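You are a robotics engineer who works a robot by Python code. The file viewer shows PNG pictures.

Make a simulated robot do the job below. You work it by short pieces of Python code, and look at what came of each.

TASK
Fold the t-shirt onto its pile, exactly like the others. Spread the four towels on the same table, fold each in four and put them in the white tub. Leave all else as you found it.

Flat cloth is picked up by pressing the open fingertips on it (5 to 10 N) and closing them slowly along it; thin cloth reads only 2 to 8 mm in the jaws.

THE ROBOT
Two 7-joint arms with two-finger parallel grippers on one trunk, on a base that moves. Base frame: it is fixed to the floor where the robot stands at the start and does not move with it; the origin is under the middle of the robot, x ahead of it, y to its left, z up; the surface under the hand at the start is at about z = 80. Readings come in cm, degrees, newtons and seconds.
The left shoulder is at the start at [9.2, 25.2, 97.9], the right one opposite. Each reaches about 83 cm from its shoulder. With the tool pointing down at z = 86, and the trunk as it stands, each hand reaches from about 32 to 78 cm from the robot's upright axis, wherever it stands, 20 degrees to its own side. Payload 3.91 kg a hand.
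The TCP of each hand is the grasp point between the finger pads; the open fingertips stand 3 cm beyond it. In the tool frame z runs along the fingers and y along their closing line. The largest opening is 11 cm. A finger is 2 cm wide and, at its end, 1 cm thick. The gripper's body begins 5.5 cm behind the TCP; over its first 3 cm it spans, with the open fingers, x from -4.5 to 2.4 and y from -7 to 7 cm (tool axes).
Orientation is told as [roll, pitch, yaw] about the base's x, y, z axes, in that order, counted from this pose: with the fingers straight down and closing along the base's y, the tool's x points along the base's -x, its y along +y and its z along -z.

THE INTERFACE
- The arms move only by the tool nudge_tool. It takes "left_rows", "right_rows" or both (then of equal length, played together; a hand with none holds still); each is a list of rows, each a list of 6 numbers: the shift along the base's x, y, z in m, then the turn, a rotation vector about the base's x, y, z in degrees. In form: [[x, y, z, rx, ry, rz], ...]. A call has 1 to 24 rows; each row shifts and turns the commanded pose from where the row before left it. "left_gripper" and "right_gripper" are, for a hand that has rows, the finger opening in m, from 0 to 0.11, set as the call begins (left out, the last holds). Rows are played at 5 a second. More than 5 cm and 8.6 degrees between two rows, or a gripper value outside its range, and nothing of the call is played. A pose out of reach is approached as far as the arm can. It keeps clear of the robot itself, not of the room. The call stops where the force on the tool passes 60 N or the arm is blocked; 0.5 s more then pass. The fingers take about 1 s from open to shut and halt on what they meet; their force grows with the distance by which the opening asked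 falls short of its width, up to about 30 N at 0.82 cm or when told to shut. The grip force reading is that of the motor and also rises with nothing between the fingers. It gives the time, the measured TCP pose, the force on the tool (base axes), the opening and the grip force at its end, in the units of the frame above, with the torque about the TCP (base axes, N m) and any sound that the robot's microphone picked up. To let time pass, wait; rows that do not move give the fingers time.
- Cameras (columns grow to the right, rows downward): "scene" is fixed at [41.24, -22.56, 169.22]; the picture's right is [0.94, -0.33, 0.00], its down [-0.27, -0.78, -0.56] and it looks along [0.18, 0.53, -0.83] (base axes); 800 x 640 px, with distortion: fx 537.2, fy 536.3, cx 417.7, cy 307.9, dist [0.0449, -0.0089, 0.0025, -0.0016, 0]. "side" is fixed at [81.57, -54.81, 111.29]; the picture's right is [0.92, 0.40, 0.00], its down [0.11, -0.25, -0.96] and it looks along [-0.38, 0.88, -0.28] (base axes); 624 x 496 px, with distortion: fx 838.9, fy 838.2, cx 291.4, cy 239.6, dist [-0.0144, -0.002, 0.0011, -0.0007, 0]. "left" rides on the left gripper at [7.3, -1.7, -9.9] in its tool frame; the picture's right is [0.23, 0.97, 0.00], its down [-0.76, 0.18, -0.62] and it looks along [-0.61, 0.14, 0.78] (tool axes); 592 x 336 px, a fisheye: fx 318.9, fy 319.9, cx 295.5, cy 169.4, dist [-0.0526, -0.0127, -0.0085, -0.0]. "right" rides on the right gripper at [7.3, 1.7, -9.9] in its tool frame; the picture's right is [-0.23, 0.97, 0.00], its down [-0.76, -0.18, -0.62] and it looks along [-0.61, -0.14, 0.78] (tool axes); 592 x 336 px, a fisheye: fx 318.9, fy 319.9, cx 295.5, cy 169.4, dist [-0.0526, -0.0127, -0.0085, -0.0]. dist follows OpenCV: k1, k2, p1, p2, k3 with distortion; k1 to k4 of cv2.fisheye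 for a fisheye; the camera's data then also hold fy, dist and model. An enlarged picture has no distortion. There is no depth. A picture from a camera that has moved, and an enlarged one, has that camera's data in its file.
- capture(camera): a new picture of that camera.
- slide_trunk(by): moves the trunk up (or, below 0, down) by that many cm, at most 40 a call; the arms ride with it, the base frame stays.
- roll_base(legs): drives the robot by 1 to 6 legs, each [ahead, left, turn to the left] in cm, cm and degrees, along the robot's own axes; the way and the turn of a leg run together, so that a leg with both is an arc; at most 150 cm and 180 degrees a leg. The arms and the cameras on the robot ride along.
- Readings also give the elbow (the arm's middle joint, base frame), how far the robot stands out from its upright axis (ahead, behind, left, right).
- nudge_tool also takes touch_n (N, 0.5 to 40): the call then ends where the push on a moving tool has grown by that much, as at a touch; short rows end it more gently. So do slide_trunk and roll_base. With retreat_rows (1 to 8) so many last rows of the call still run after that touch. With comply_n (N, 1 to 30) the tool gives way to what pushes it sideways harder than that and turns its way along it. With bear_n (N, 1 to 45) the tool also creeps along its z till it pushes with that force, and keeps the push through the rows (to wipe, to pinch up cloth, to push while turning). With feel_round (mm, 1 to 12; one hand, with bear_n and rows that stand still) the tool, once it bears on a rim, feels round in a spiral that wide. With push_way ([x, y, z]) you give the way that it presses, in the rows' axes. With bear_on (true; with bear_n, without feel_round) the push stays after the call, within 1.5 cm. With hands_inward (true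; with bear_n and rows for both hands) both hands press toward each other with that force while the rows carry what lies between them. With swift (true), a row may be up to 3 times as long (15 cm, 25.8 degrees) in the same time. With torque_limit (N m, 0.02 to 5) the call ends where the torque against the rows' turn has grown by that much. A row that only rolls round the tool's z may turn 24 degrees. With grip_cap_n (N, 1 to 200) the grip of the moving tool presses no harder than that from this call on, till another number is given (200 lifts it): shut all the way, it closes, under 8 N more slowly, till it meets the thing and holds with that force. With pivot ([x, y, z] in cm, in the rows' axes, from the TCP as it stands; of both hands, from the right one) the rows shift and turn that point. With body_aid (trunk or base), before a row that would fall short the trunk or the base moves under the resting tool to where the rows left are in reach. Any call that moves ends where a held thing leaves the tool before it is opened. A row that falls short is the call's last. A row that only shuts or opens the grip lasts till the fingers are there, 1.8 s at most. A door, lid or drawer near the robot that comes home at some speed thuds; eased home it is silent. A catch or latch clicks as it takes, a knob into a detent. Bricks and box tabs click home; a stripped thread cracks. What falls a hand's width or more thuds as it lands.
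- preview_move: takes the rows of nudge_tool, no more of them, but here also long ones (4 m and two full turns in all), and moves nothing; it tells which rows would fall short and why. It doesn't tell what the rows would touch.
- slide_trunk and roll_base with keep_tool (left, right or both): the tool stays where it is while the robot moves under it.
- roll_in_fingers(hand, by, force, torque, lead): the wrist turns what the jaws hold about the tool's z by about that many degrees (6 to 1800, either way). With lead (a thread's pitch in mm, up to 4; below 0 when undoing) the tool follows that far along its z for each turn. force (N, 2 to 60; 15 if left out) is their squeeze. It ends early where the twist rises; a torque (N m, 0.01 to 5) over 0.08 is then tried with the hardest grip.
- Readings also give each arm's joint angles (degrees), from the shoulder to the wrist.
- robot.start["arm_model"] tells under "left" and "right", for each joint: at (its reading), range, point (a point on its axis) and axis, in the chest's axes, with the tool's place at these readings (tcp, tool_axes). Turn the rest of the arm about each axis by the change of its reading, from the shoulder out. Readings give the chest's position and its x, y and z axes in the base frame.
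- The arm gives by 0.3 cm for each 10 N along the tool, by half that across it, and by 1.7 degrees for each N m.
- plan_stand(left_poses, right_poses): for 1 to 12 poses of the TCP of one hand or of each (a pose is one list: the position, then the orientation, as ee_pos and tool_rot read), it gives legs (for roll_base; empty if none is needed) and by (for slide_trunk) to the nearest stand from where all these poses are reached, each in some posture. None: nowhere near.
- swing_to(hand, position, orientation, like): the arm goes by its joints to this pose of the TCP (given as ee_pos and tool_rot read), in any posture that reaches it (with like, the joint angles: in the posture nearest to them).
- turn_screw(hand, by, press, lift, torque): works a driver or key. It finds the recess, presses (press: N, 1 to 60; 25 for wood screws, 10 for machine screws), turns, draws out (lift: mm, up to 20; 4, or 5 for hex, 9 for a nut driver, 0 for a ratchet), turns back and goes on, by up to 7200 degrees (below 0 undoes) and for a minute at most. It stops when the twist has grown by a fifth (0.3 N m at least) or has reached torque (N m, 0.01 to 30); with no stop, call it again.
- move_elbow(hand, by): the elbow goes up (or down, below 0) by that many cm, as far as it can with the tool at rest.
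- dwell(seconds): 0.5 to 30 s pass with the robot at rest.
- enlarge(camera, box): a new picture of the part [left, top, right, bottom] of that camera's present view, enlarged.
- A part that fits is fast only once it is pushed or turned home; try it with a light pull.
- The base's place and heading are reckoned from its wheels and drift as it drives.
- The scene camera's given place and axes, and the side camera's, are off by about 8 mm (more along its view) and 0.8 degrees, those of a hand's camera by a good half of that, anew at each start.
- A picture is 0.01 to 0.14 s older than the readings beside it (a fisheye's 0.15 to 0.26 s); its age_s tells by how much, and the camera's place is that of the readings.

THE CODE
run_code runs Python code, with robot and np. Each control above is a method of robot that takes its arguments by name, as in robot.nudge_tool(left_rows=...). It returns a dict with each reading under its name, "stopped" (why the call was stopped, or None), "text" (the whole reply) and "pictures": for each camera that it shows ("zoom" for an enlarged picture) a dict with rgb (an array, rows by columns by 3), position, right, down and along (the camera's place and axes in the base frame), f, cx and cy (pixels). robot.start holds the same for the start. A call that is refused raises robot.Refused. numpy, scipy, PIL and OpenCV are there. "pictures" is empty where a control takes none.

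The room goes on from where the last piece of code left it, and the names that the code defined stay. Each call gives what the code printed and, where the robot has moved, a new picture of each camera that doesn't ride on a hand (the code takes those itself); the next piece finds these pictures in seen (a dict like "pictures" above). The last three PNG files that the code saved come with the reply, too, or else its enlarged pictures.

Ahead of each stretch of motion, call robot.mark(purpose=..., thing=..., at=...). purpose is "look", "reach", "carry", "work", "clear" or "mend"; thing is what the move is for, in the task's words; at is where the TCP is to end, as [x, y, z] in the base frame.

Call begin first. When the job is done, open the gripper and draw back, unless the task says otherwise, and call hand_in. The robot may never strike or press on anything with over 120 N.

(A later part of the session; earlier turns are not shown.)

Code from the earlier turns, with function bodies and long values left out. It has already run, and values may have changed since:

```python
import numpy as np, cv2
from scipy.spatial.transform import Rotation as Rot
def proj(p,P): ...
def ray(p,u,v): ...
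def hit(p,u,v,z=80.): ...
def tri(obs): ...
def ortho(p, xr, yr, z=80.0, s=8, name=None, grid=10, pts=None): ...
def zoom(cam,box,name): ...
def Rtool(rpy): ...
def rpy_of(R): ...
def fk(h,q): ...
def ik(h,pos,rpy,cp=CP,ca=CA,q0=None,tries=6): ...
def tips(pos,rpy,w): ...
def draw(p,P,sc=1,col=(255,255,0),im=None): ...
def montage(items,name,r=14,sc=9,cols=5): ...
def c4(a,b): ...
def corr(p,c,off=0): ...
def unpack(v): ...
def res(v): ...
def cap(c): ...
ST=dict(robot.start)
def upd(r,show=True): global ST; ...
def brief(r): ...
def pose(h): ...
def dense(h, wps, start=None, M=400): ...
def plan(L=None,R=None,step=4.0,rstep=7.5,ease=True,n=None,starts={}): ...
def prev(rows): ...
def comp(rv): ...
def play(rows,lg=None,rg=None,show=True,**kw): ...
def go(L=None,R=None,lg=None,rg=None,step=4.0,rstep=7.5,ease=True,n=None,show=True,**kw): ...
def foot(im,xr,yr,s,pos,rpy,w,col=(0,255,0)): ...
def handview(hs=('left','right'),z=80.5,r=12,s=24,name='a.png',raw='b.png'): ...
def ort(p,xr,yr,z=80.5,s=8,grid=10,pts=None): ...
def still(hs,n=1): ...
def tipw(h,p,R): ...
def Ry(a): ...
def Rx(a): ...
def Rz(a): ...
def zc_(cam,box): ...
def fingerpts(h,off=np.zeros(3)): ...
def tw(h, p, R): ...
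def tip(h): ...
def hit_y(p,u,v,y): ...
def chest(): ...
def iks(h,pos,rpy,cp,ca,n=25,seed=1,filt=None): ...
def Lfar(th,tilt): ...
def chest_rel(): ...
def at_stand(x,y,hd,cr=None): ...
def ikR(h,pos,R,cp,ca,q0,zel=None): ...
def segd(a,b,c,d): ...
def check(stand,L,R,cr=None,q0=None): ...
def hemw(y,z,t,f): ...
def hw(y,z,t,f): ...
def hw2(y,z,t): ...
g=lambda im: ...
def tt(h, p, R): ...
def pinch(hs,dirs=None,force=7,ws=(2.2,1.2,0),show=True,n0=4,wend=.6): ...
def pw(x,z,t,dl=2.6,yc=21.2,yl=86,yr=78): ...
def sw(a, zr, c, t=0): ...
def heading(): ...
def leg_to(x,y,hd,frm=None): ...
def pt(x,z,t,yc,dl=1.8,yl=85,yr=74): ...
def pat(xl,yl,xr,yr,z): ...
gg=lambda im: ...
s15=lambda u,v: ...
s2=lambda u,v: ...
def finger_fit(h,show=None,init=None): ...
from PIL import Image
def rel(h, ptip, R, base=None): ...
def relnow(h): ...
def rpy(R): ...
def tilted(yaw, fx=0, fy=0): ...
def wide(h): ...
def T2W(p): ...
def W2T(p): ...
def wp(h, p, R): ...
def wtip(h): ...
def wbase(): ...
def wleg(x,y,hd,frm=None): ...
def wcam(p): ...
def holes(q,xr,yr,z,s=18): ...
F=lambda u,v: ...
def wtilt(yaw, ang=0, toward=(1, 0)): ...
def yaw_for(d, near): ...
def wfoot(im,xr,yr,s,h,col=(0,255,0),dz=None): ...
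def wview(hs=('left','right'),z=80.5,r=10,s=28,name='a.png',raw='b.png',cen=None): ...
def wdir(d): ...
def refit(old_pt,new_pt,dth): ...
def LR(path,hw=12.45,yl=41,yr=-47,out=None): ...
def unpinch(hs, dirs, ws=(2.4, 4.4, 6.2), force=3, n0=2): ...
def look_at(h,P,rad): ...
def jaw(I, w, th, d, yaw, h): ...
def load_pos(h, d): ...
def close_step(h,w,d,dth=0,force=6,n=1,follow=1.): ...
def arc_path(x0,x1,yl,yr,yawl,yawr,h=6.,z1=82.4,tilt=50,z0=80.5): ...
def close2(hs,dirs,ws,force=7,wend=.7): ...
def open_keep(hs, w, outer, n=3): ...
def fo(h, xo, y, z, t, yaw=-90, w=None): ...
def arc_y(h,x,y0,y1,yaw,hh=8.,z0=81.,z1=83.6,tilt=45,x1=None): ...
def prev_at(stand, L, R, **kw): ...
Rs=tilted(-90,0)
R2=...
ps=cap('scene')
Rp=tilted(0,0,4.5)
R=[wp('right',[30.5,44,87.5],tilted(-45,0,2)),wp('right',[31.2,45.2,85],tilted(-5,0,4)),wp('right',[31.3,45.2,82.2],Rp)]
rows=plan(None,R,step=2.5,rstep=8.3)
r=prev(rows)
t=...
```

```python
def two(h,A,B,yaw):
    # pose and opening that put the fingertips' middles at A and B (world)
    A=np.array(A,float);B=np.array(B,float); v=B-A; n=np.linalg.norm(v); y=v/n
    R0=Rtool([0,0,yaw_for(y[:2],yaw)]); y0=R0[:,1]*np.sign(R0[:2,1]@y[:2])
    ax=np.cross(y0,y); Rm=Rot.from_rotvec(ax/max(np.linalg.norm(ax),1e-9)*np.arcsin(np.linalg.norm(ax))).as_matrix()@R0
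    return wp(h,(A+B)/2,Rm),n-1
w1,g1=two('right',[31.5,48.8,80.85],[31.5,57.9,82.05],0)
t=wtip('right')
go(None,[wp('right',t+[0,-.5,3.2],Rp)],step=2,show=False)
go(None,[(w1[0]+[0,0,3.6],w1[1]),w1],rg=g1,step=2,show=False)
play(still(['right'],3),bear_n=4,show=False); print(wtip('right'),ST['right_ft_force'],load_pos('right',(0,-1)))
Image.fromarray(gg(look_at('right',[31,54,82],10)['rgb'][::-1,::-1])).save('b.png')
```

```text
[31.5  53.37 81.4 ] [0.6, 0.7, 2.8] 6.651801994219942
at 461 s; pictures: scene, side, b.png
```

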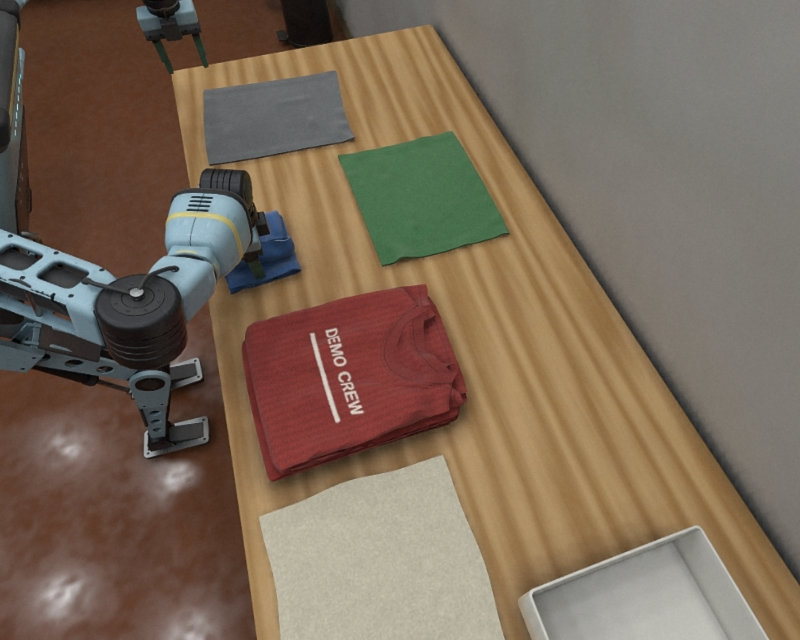

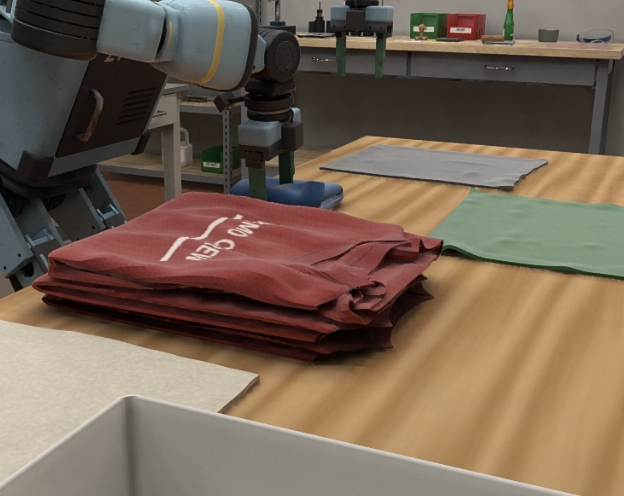

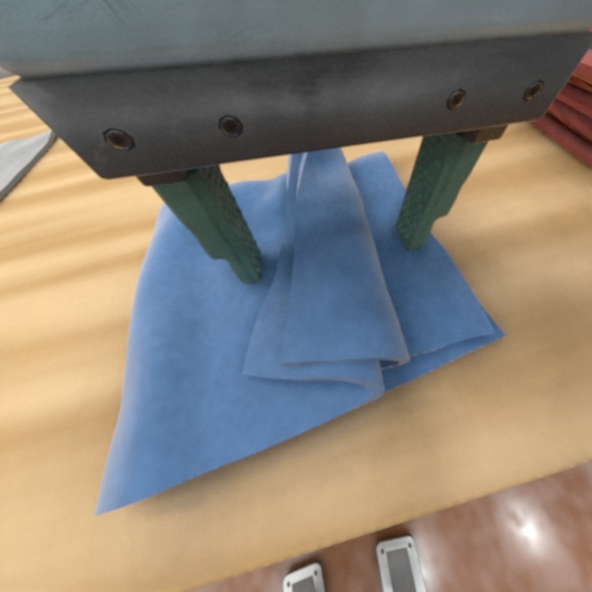

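```python
zp=wtip('right')[2]-.6
for yb in(59.2,60.5):
    w2,g2=two('right',[31.5,48.8,zp-.05],[31.5,yb,81.8],0)
    play(plan(None,[w2],n=2,ease=False),rg=min(g2,11),show=False); print(wtip('right'),ST['right_ft_force'],load_pos('right',(0,-1)))
Image.fromarray(gg(look_at('right',[31,55,82],10)['rgb'][::-1,::-1])).save('b.png')
Image.fromarray(g(ort(wcam(wide('right')),(15,50),(36,80),82,12,grid=10))).save('a.png')
```

```text
[31.48 53.89 81.23] [-0.6, -1.0, 5.1] 4.4461784036527545
[31.52 54.73 81.23] [-0.1, -0.7, 4.4] 6.530979837669008
at 463 s; pictures: scene, side, b.png, a.png
```

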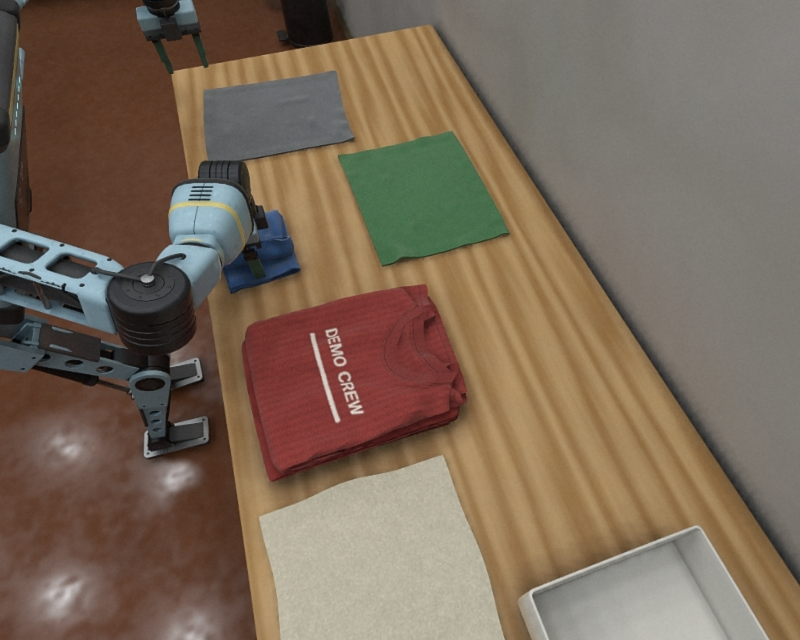

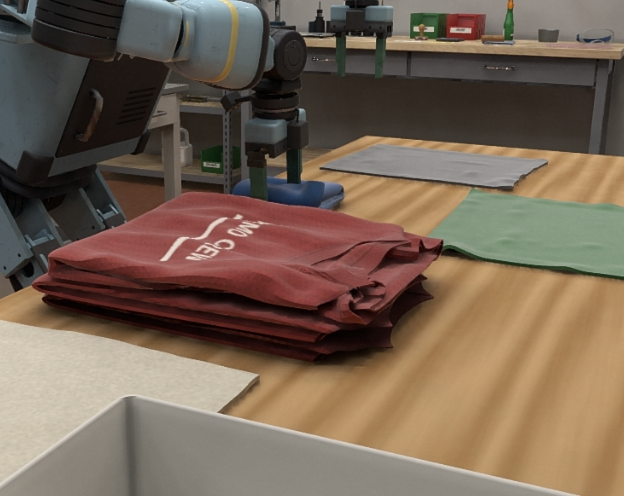

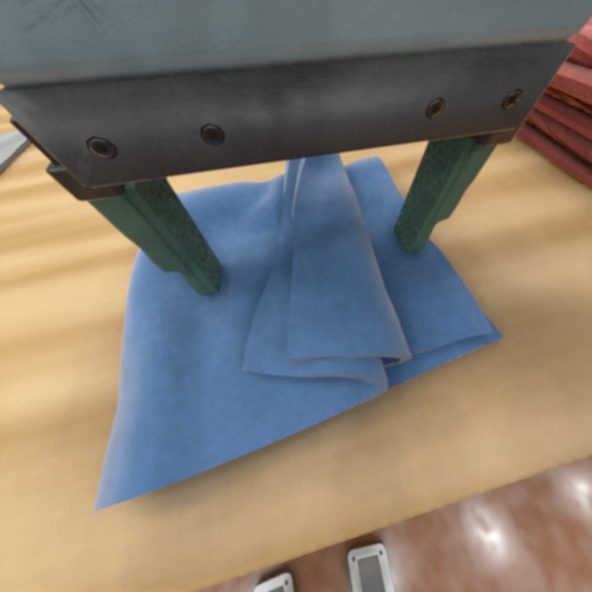

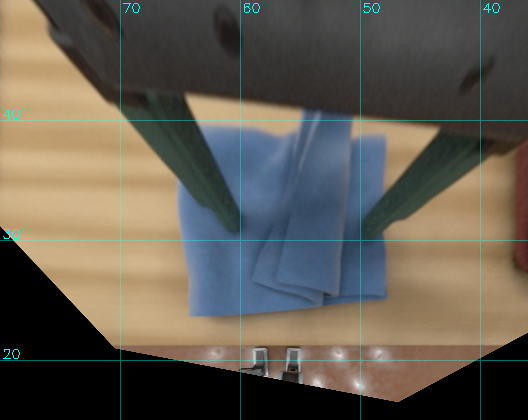

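```python
t=wtip('right'); Rn=tilted(0,0,-4)
robot.mark(purpose='work',thing='blue towel',at=list(wp('right',[31.5,55,82],Rn)[0]))
go(None,[wp('right',t+[0,0,2],pose('right')[1] if False else tilted(0,0,4)),wp('right',[31.5,56,85.8],tilted(0,0,2))],step=2.3,show=False)
go(None,[wp('right',[31.5,59,85.5],tilted(0,0,-1)),wp('right',[31.5,59.8,84],Rn),wp('right',[31.5,59.8,81.7],Rn)],rg=.5,step=1.6,show=False)
play(still(['right'],2),bear_n=4,show=False); t=wtip('right'); print(t,ST['right_ft_force'])
def spread_open(h,pin,dirv,dists,dz,yaw,n=1):
    for dd,z in zip(dists,dz):
        B=np.array(pin)+np.r_[np.array(dirv)*dd,z]; w,gp=two(h,pin,B,yaw)
        rows=plan(*( ([w],None) if h=='left' else (None,[w])),n=n,ease=False)
        play(rows,lg=min(gp,11) if h=='left' else None,rg=min(gp,11) if h=='right' else None,show=False); print(dd,wtip(h),ST[h+'_ft_force'],round(load_pos(h,dirv),1))
pin=t+[0,.75,-.1]
spread_open('right',pin,(0,-1),(3.6,6.2),(.35,.55),0)
im0=gg(look_at('right',[31,55,82],10)['rgb'][::-1,::-1])
spread_open('right',pin,(0,-1),(9,11.9),(.7,.8),0)
Image.fromarray(np.hstack([im0,gg(look_at('right',[31,55,82],10)['rgb'][::-1,::-1])])).save('b.png')
Image.fromarray(g(ort(wcam(wide('right')),(15,50),(36,80),82,12,grid=10))).save('a.png')
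```

```text
[31.49 59.79 81.63] [0.0, 0.1, 2.3]
3.6 [31.48 58.77 81.72] [0.3, -0.4, 2.5] -2.3
6.2 [31.51 57.43 81.77] [-0.4, 0.3, 2.5] -0.9
9 [31.46 56.02 81.89] [-0.2, 0.0, 2.7] -2.2
11.9 [31.51 54.62 81.89] [0.2, -0.2, 2.6] -2.6
at 469 s; pictures: scene, side, b.png, a.png
```

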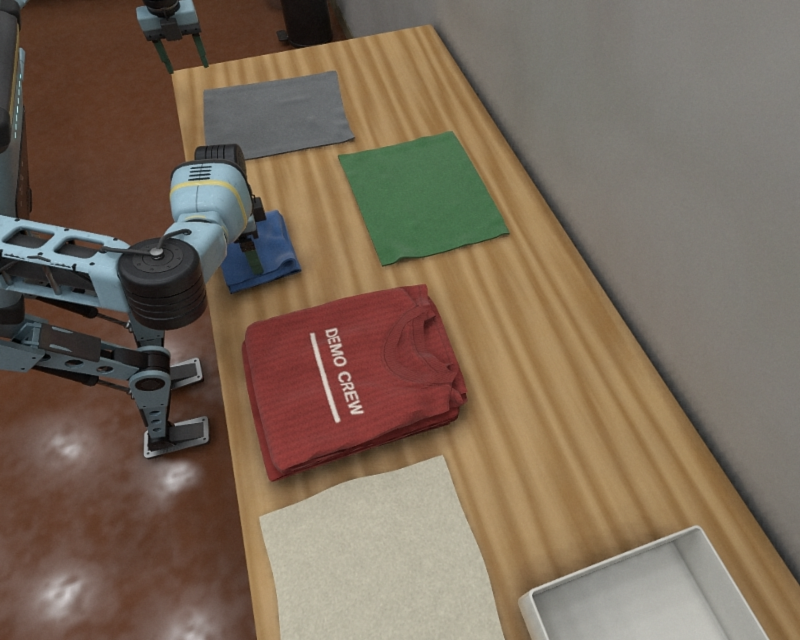

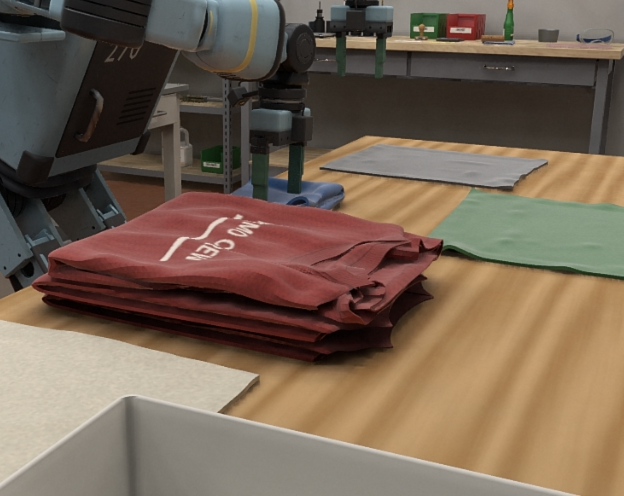

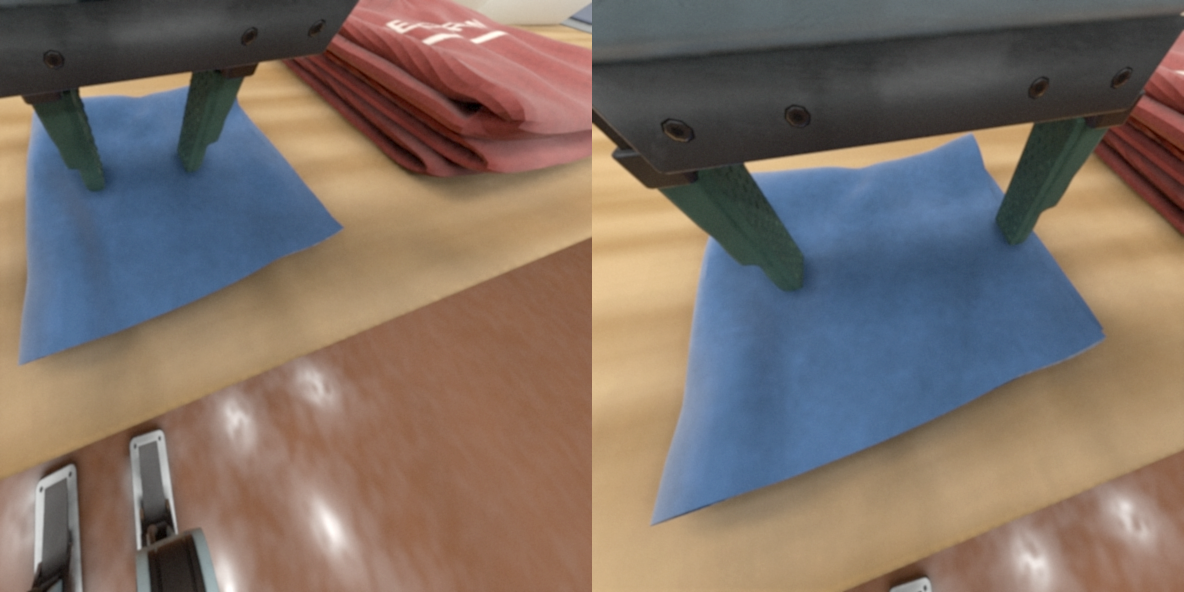

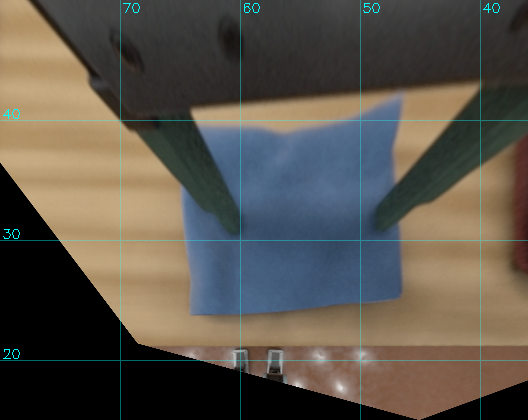

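```python
t=wtip('right')
robot.mark(purpose='reach',thing='green towel',at=list(wp('right',[60,48,80.5],tilted(-90,0))[0]))
R=[wp('right',t+[0,0,3.5],tilted(-3,0,-3)),wp('right',[36,53,90],tilted(-45,0)),wp('right',[41,51,92],tilted(-90,0))]
L=[wp('left',[29,98,96],tilted(-90,0)),wp('left',[36,87,94],tilted(-90,0)),wp('left',[41,79,92],tilted(-90,0))]
rows=plan(L,R,step=3.6,rstep=8.3); r=prev(rows)
if 'every row' in r['text']:
    k=3; play({h:v[:k] for h,v in rows.items()},show=False); play({h:v[k:] for h,v in rows.items()},lg=5.3,rg=5.3,show=False)
    upd(robot.slide_trunk(by=-5),False)
    r=upd(robot.roll_base(legs=[wleg(4,66,0)])); print(wbase(),wtip('left'),wtip('right'))
    ims=[g(ort(cap('scene'),(15,90),(30,90),80.5,8,grid=10))]
    for h in('left','right'): ims.append(g(ort(wcam(wide(h)),(15,90),(30,90),80.5,8,grid=10)))
    Image.fromarray(np.hstack(ims)).save('a.png')
```

```text
preview: every row is in reach
t 476.0 stopped: None
  left [63.11, 69.61, 89.78] [0.1, -0.3, -95.0] F [-0.2, -0.5, 0.1] w 5.3 g 0.1 el [50.1, 96.3, 99.91]
  right [60.58, 41.71, 90.32] [-0.2, -0.1, -94.9] F [0.2, -0.4, 0.5] w 5.36 g 0.1 el [40.28, 19.19, 104.01]
   stops so far: 1
[ 3.98 65.84 -0.08] [57.46 75.6  86.98] [57.37 47.6  87.02]
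at 476 s; pictures: scene, side, a.png
```

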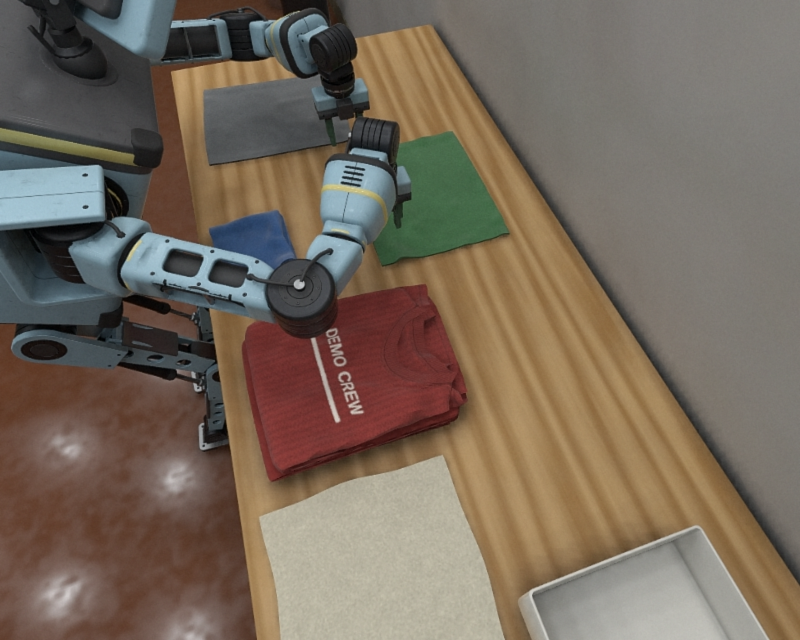

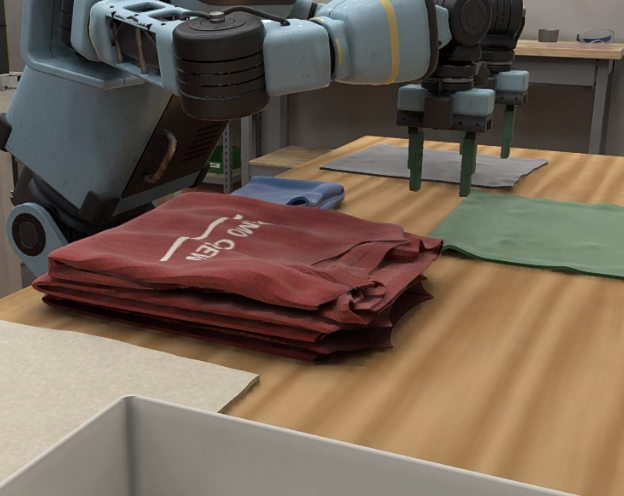

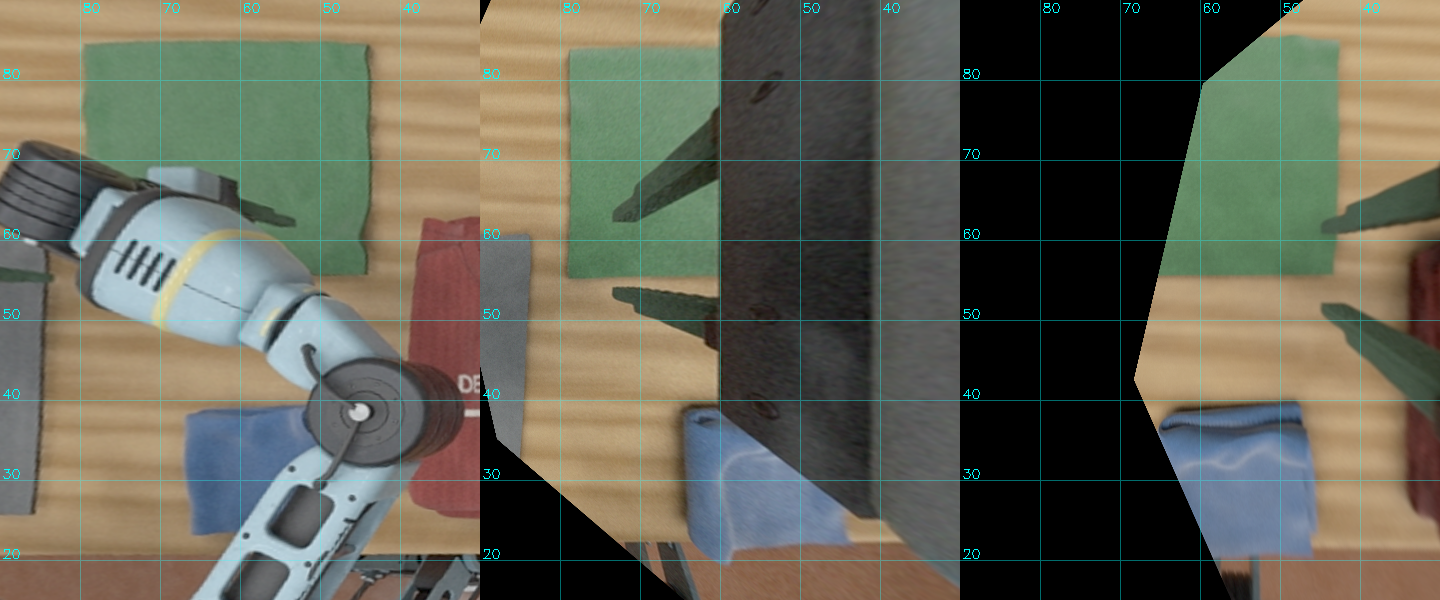

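```python
V=tilted(-90,0)
def both(x,z,yl=76.,yr=47.6,R=None): R=V if R is None else R; return wp('left',[x,yl,z],R),wp('right',[x,yr,z],R)
seq=[both(60.5,80.45),both(49.3,80.45),both(52,84.5),both(66,85.5,77,46.5),both(70,83.5,77.5,46.2),both(70,80.4,77.5,46.2)]
L1,R1=arc_path(67.7,50.3,77.5,46.2,-90,-90,h=6.3,z1=82.6,tilt=35)
r=prev(plan([s[0] for s in seq]+L1,[s[1] for s in seq]+R1))
if 'every row' in r['text']:
    robot.mark(purpose='work',thing='green towel',at=list(seq[1][0][0]))
    go([seq[0][0]],[seq[0][1]],step=2.5,show=False)
    rows=plan([seq[1][0]],[seq[1][1]],step=2.6); rows={h:np.vstack([np.zeros((2,6)),v]) for h,v in rows.items()}
    play(rows,bear_n=3.5,show=False); print(wtip('left'),wtip('right'))
    robot.mark(purpose='reach',thing='green towel',at=list(seq[5][0][0]))
    go([both(49.5,82.5)[0]]+[s[0] for s in seq[2:5]],[both(49.5,82.5)[1]]+[s[1] for s in seq[2:5]],step=3.5)
    P=wview(z=80.5,r=10,s=28)
```

```text
preview: every row is in reach
[49.41 76.01 80.38] [49.36 47.59 80.41]
t 481.7 stopped: None
  left [75.7, 70.43, 86.19] [-0.3, 0.0, -95.1] F [-0.1, -0.2, 0.3] w 5.3 g 0.0 el [51.6, 89.53, 103.7]
  right [73.04, 39.24, 86.73] [-0.1, 0.0, -94.9] F [-0.1, 0.3, 0.7] w 5.36 g 0.1 el [44.71, 27.11, 104.01]
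   left joints allow a turn about the tool's z of: [120.0, -230.0] | right joints allow a turn about the tool's z of: [230.0, -110.0] | stops so far: 1
at 482 s; pictures: scene, side, a.png, b.png
```

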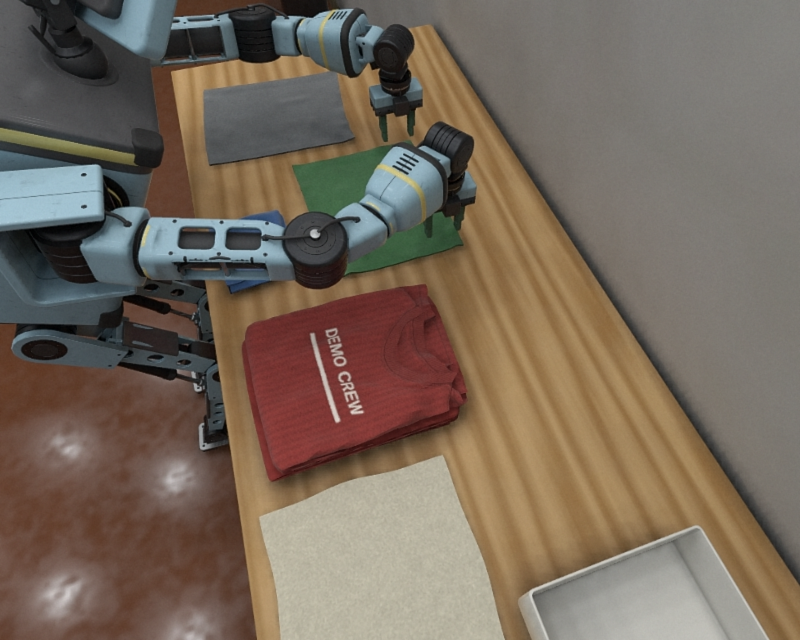

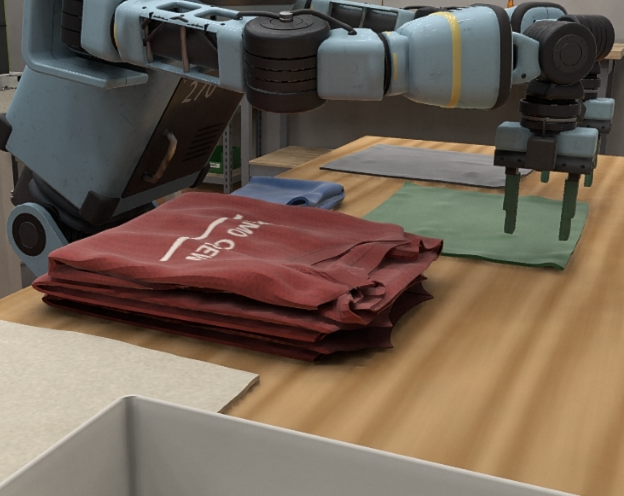

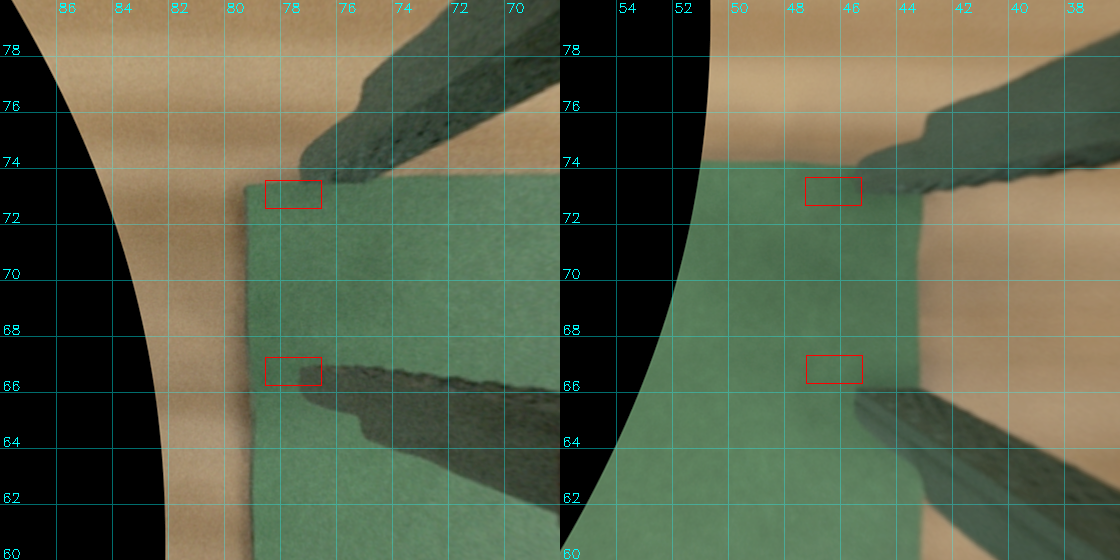

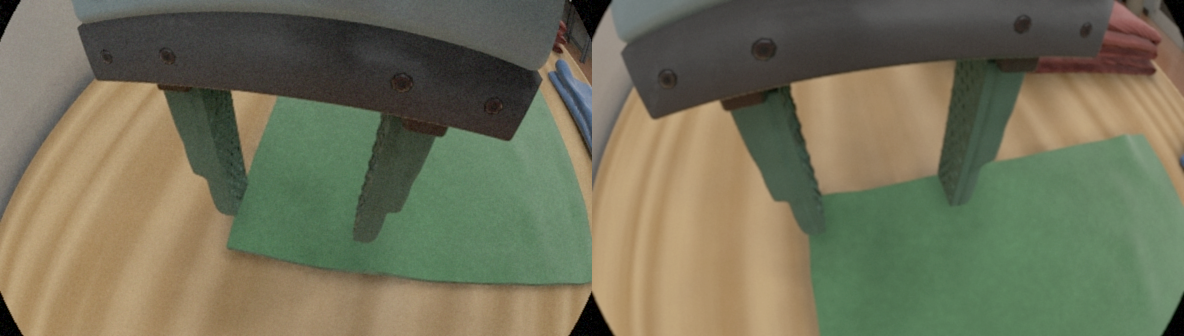

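```python
def close_both(hs,d,ws,force=7,bal=True):
    # d: world direction from inner to outer finger; the inner finger stays; the tilt is trimmed so both tips bear
    for i,w in enumerate(ws):
        rows={}
        for h in hs:
            dd=np.r_[wdir(d),0]; dw=max(0,ST[h+'_grip_width']-max(w,.8)); lp=load_pos(h,d) if ST[h+'_ft_force'][2]>2.5 else 0
            dth=float(np.clip(-(lp-.4)*.3,-.8,.8)) if bal and i<2 else 0
            rows[h]=np.vstack([np.r_[(-dd*dw/2+dd*3*np.radians(dth))/100,np.cross([0,0,1.],dd)*dth]]+[np.zeros(6)]*(2 if w==0 else 0))
        r=play(rows,lg=w if 'left' in hs else None,rg=w if 'right' in hs else None,bear_n=force,show=False)
        print(w,[(h[0],wtip(h).round(1).tolist(),r[h+'_grip_width'],r[h+'_ft_force'][2],round(load_pos(h,d),1),r[h+'_gripper_force']) for h in hs],r['time'])
tl=wtip('left'); tr=wtip('right')
go([wp('left',[tl[0],tl[1],80.35],tilted(-90,-1))],[wp('right',[tr[0]+.35,tr[1]-.9,80.4],tilted(-90,-.5))],step=2,show=False)
robot.mark(purpose='work',thing='green towel',at=list(wp('left',[50.5,77.5,82.4],tilted(-90,35))[0]))
play(still(['left','right'],2),bear_n=7,show=False); print([load_pos(h,(1,0)) for h in('left','right')])
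close_both(['left','right'],(1,0),(4.0,2.7,1.5,0))
Image.fromarray(np.hstack([gg(look_at(h,wtip(h)+[0,0,1],6)['rgb'][::-1,::-1]) for h in('left','right')])).save('b.png')
ims=[g(ort(cap('scene'),(36,80),(36,86),80.5,10,grid=10))]
for h in('left','right'): ims.append(g(ort(wcam(wide(h)),(36,80),(36,86),80.5,10,grid=10)))
Image.fromarray(np.hstack(ims)).save('a.png')
```

```text
[0.9683469782556299, 1.0941550008656844]
4.0 [('l', [69.3, 77.5, 80.2], 3.89, 7.3, -0.9, 0.1), ('r', [69.7, 45.4, 80.5], 3.94, 7.0, -0.2, 0.0)] 484.1
2.7 [('l', [68.7, 77.5, 80.2], 2.7, 7.1, -0.8, 0.0), ('r', [69.0, 45.3, 80.5], 2.65, 6.5, 0.6, 0.4)] 485.0
1.5 [('l', [68.2, 77.5, 80.3], 1.5, 2.2, 0.5, 2.4), ('r', [68.5, 45.3, 80.6], 1.45, 3.0, 0.6, 1.1)] 486.1
0 [('l', [67.9, 77.5, 80.2], 1.09, 5.9, -0.3, 27.1), ('r', [68.3, 45.3, 80.5], 0.46, 6.2, 0.6, 30.1)] 487.3
at 487 s; pictures: scene, side, b.png, a.png
```

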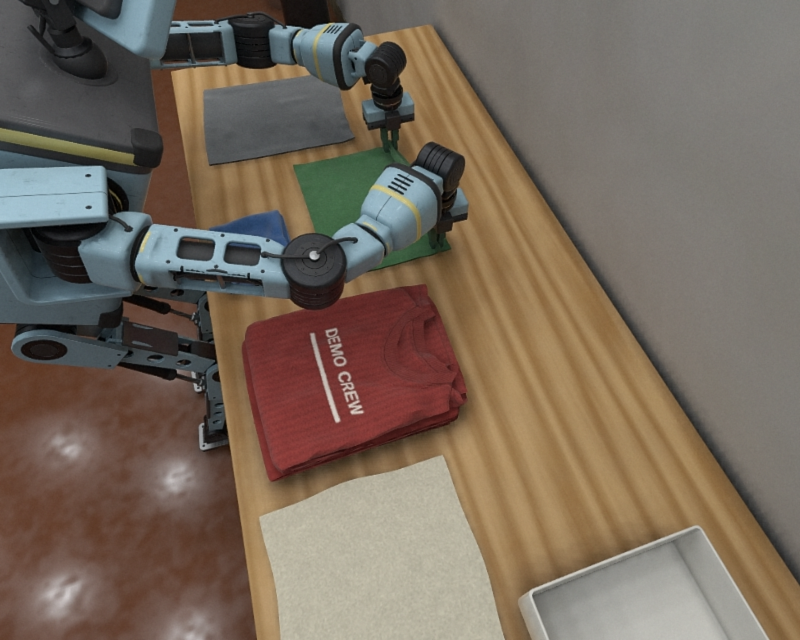

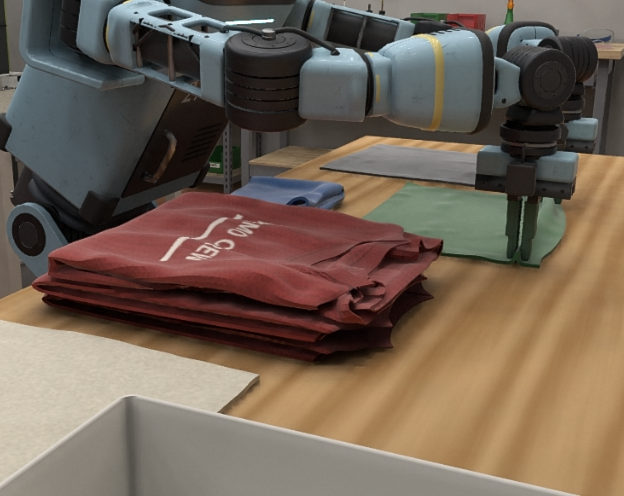

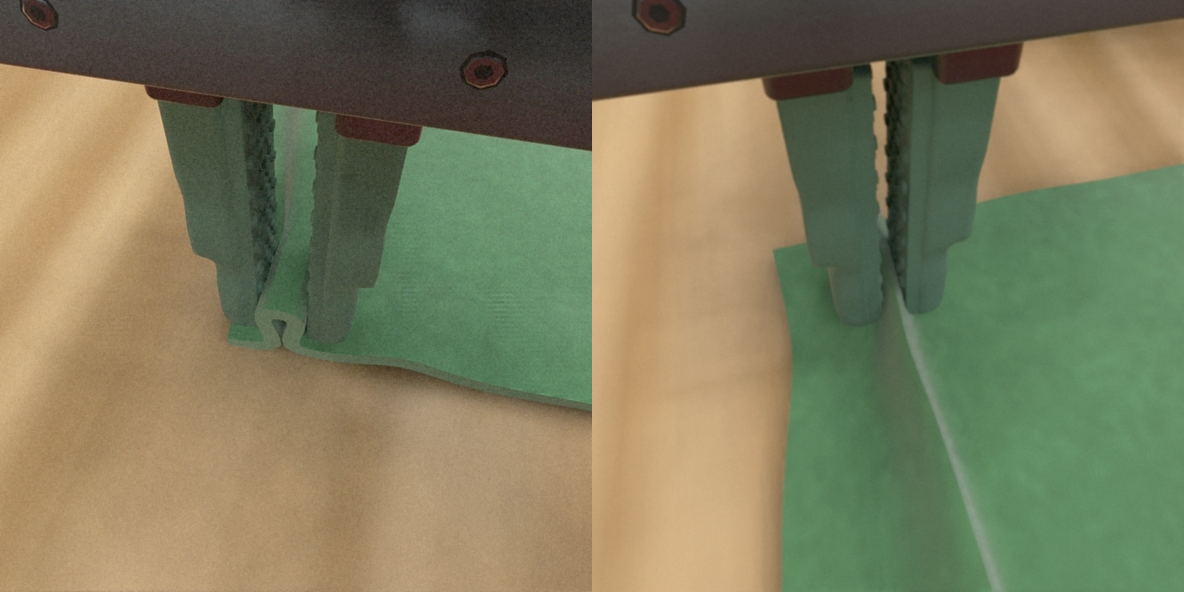

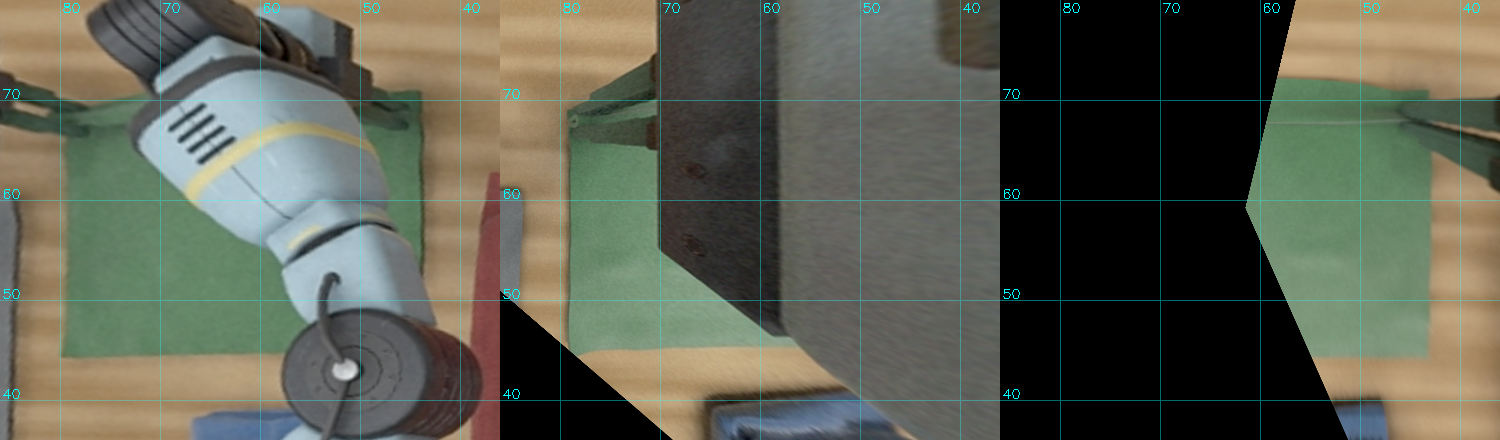

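```python
def arc2(x1l,x1r,h=6.3,z1=82.6,tilt=35,yaw=-90,inw=.15,dyl=0,dyr=0):
    P=[(.06,.45,0),(.25,.9,.12),(.5,1.,.42),(.78,.82,.8),(1,None,1)]; out=[]
    for hh,x1,s,dy in(('left',x1l,-1,dyl),('right',x1r,1,dyr)):
        t=wtip(hh); out.append([wp(hh,[t[0]+f*(x1-t[0]),t[1]+s*inw+f*dy,z1 if k is None else 80.5+h*k],tilted(yaw,tilt*tt_)) for f,k,tt_ in P])
    return out
L,R=arc2(50.7,50.6,tilt=38)
rows=plan(L,R,step=2.2,rstep=7); r=prev(rows)
if 'every row' in r['text']:
    play(rows); print(wtip('left'),wtip('right'))
    ims=[g(ort(cap('scene'),(36,70),(36,86),80.8,10,grid=10))]
    for h in('left','right'): ims.append(g(ort(wcam(wide(h)),(36,70),(36,86),80.8,10,grid=10)))
    Image.fromarray(np.hstack(ims)).save('a.png')
    q=zc_('side',[330,140,510,270]); Image.fromarray(g(q['rgb'])).save('c.png')
```

```text
preview: every row is in reach
t 490.4 stopped: None
  left [54.66, 72.02, 84.46] [37.9, 0.0, -94.9] F [0.2, -0.5, 0.3] w 1.05 g 25.6 el [46.61, 103.58, 97.1]
  right [51.7, 40.33, 85.02] [37.8, -0.2, -95.2] F [0.0, 0.6, 0.0] w 0.42 g 29.9 el [31.03, 11.91, 99.4]
   left joints allow a turn about the tool's z of: [220.0, -250.0] | right joints allow a turn about the tool's z of: [220.0, -200.0] | stops so far: 1
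[50.67 77.28 82.29] [50.49 45.44 82.35]
at 490 s; pictures: scene, side, a.png, c.png
```

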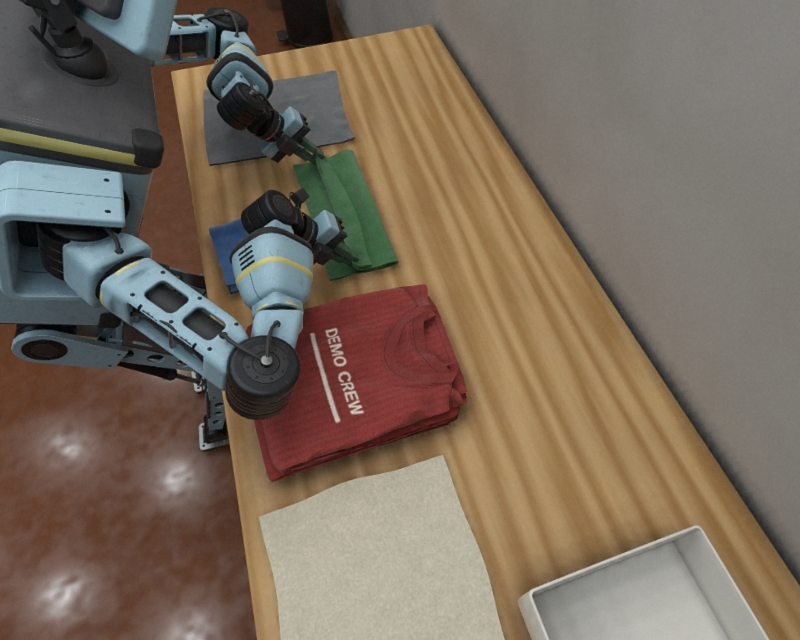

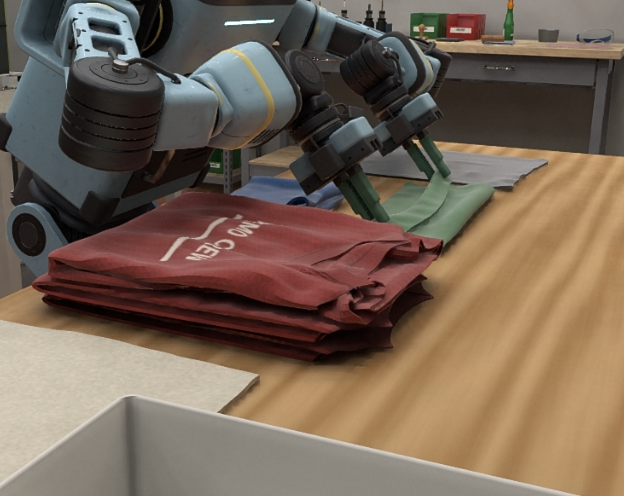

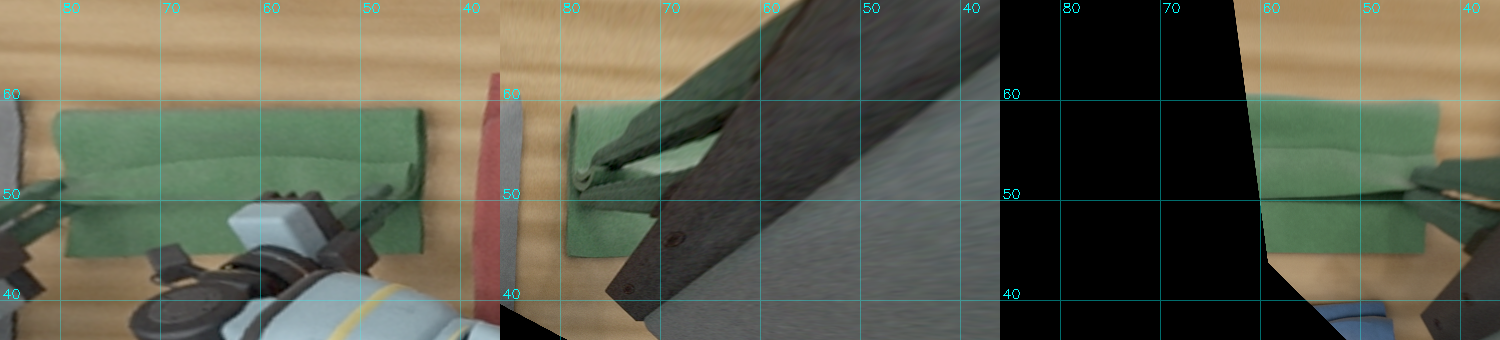

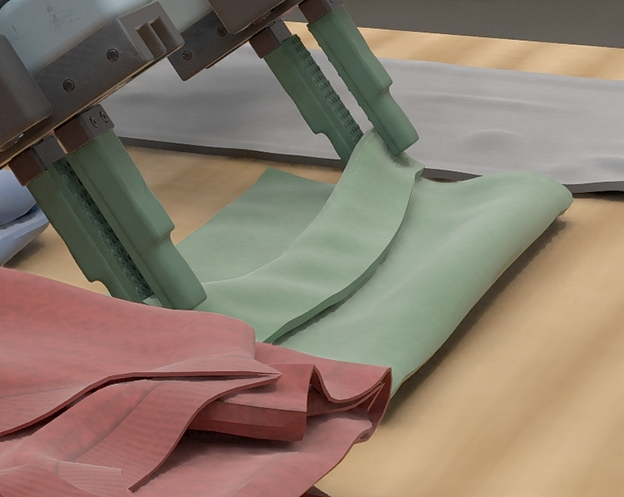

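```python
open_keep(['left','right'],6.5,(.8,0,.6))
path=[(56.3,1.8,84.6,20),(56.3,4,82.5,2),(55.9,4.5,81.55,-5),(52,4.2,81.4,-6),(48.2,3.6,81.4,-8),(47.3,3.4,84.5,-5)]
L=[fo('left',x,77.3-dy,z,t) for x,dy,z,t in path]; R=[fo('right',x,45.5+dy,z,t) for x,dy,z,t in path]
r=prev(plan(L,R,step=2.2))
if 'every row' in r['text']:
    go(L[:3],R[:3],step=2.5,rstep=8.2,show=False); print(ST['left_ft_force'],ST['right_ft_force'])
    go(L[3:],R[3:],step=1.8)
    ims=[g(ort(cap('scene'),(36,70),(36,86),80.8,10,grid=10))]
    for h in('left','right'): ims.append(g(ort(wcam(wide(h)),(36,70),(36,86),80.8,10,grid=10)))
    Image.fromarray(np.hstack(ims)).save('a.png')
    q=zc_('side',[330,140,510,270]); Image.fromarray(g(q['rgb'])).save('c.png')
```

```text
preview: every row is in reach
[0.1, -0.1, 0.3] [0.2, -0.1, 1.0]
t 495.5 stopped: None
  left [49.42, 69.09, 87.56] [-5.2, 0.2, -94.9] F [-0.1, -0.5, 0.1] w 6.49 g 0.1 el [49.69, 99.32, 101.71]
  right [47.23, 44.17, 88.07] [-5.3, -0.1, -95.0] F [0.2, -0.3, 0.5] w 6.46 g 0.0 el [37.1, 16.11, 101.79]
   left joints allow a turn about the tool's z of: [170.0, -170.0] | right joints allow a turn about the tool's z of: [180.0, -160.0] | stops so far: 1
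at 495 s; pictures: scene, side, a.png, c.png
```

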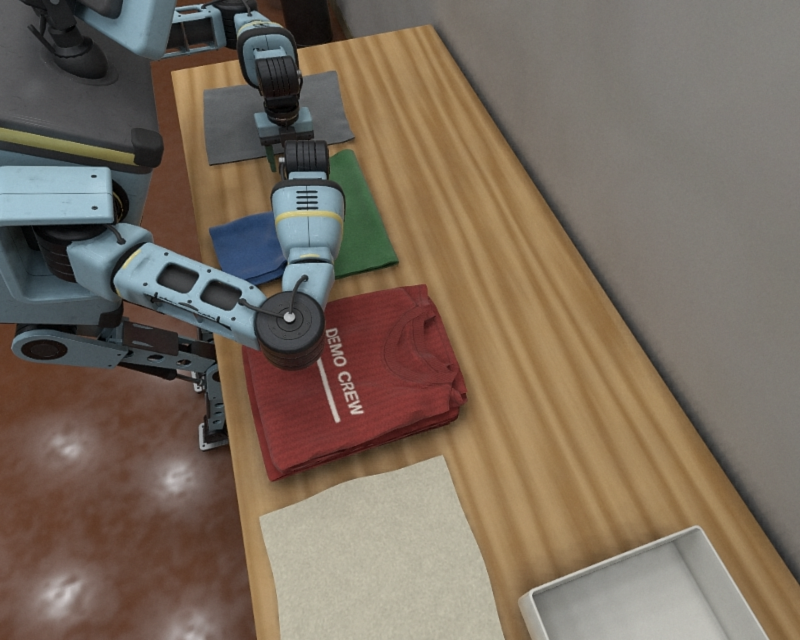

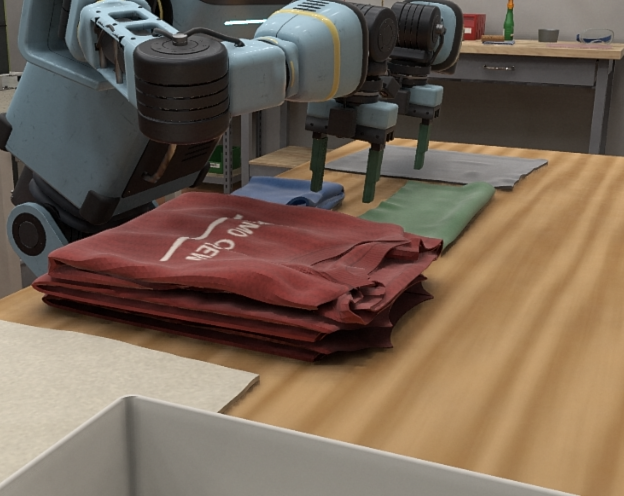

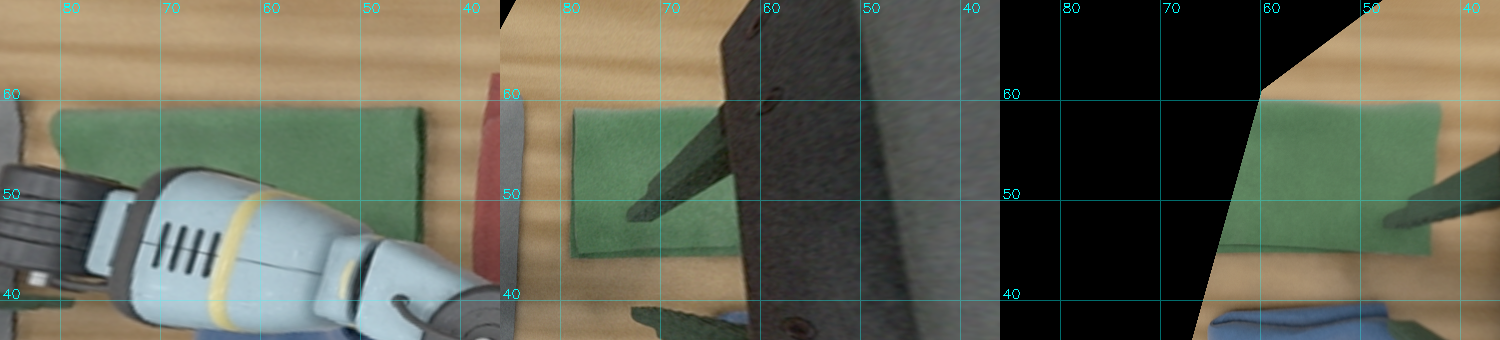

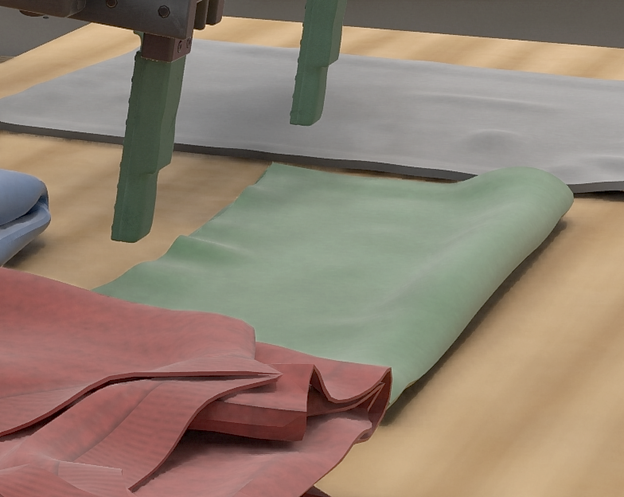

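```python
R0=[wp('right',[47,60,88],tilted(-50,0)),wp('right',[51.7,74.8,84.3],tilted(0,0))]
L0=[wp('left',[45,86,90],tilted(-90,0)),wp('left',[47,97,94],tilted(-90,0))]
R1=[wp('right',[51.7,74.8,80.8],tilted(0,0))]+arc_y('right',51.7,72.5,50.8,0,tilt=40)
r=prev(plan(L0+[L0[-1]]*len(R1),R0+R1))
if 'every row' in r['text']:
    robot.mark(purpose='reach',thing='green towel',at=list(R1[0][0]))
    go(L0,R0,rg=6.2,step=3.6,rstep=8.2)
    P=wview(('right',),z=81,r=10,s=28,raw=None)
    Image.fromarray(np.hstack([gg(look_at(h,[51,78,81],9)['rgb'][::-1,::-1]) for h in('left','right')])).save('b.png')
```

```text
preview: every row is in reach
t 498.5 stopped: None
  left [54.56, 91.86, 96.79] [0.2, -0.4, -95.4] F [-0.3, -0.6, -0.1] w 6.49 g 0.1 el [37.9, 116.52, 107.11]
  right [57.34, 69.32, 87.56] [0.2, 0.2, -4.7] F [0.0, 0.0, 1.0] w 6.15 g 0.0 el [47.0, 40.29, 104.39]
   left joints allow a turn about the tool's z of: [140.0, -200.0] | right joints allow a turn about the tool's z of: [280.0, -70.0] | stops so far: 1
at 498 s; pictures: scene, side, a.png, b.png
```

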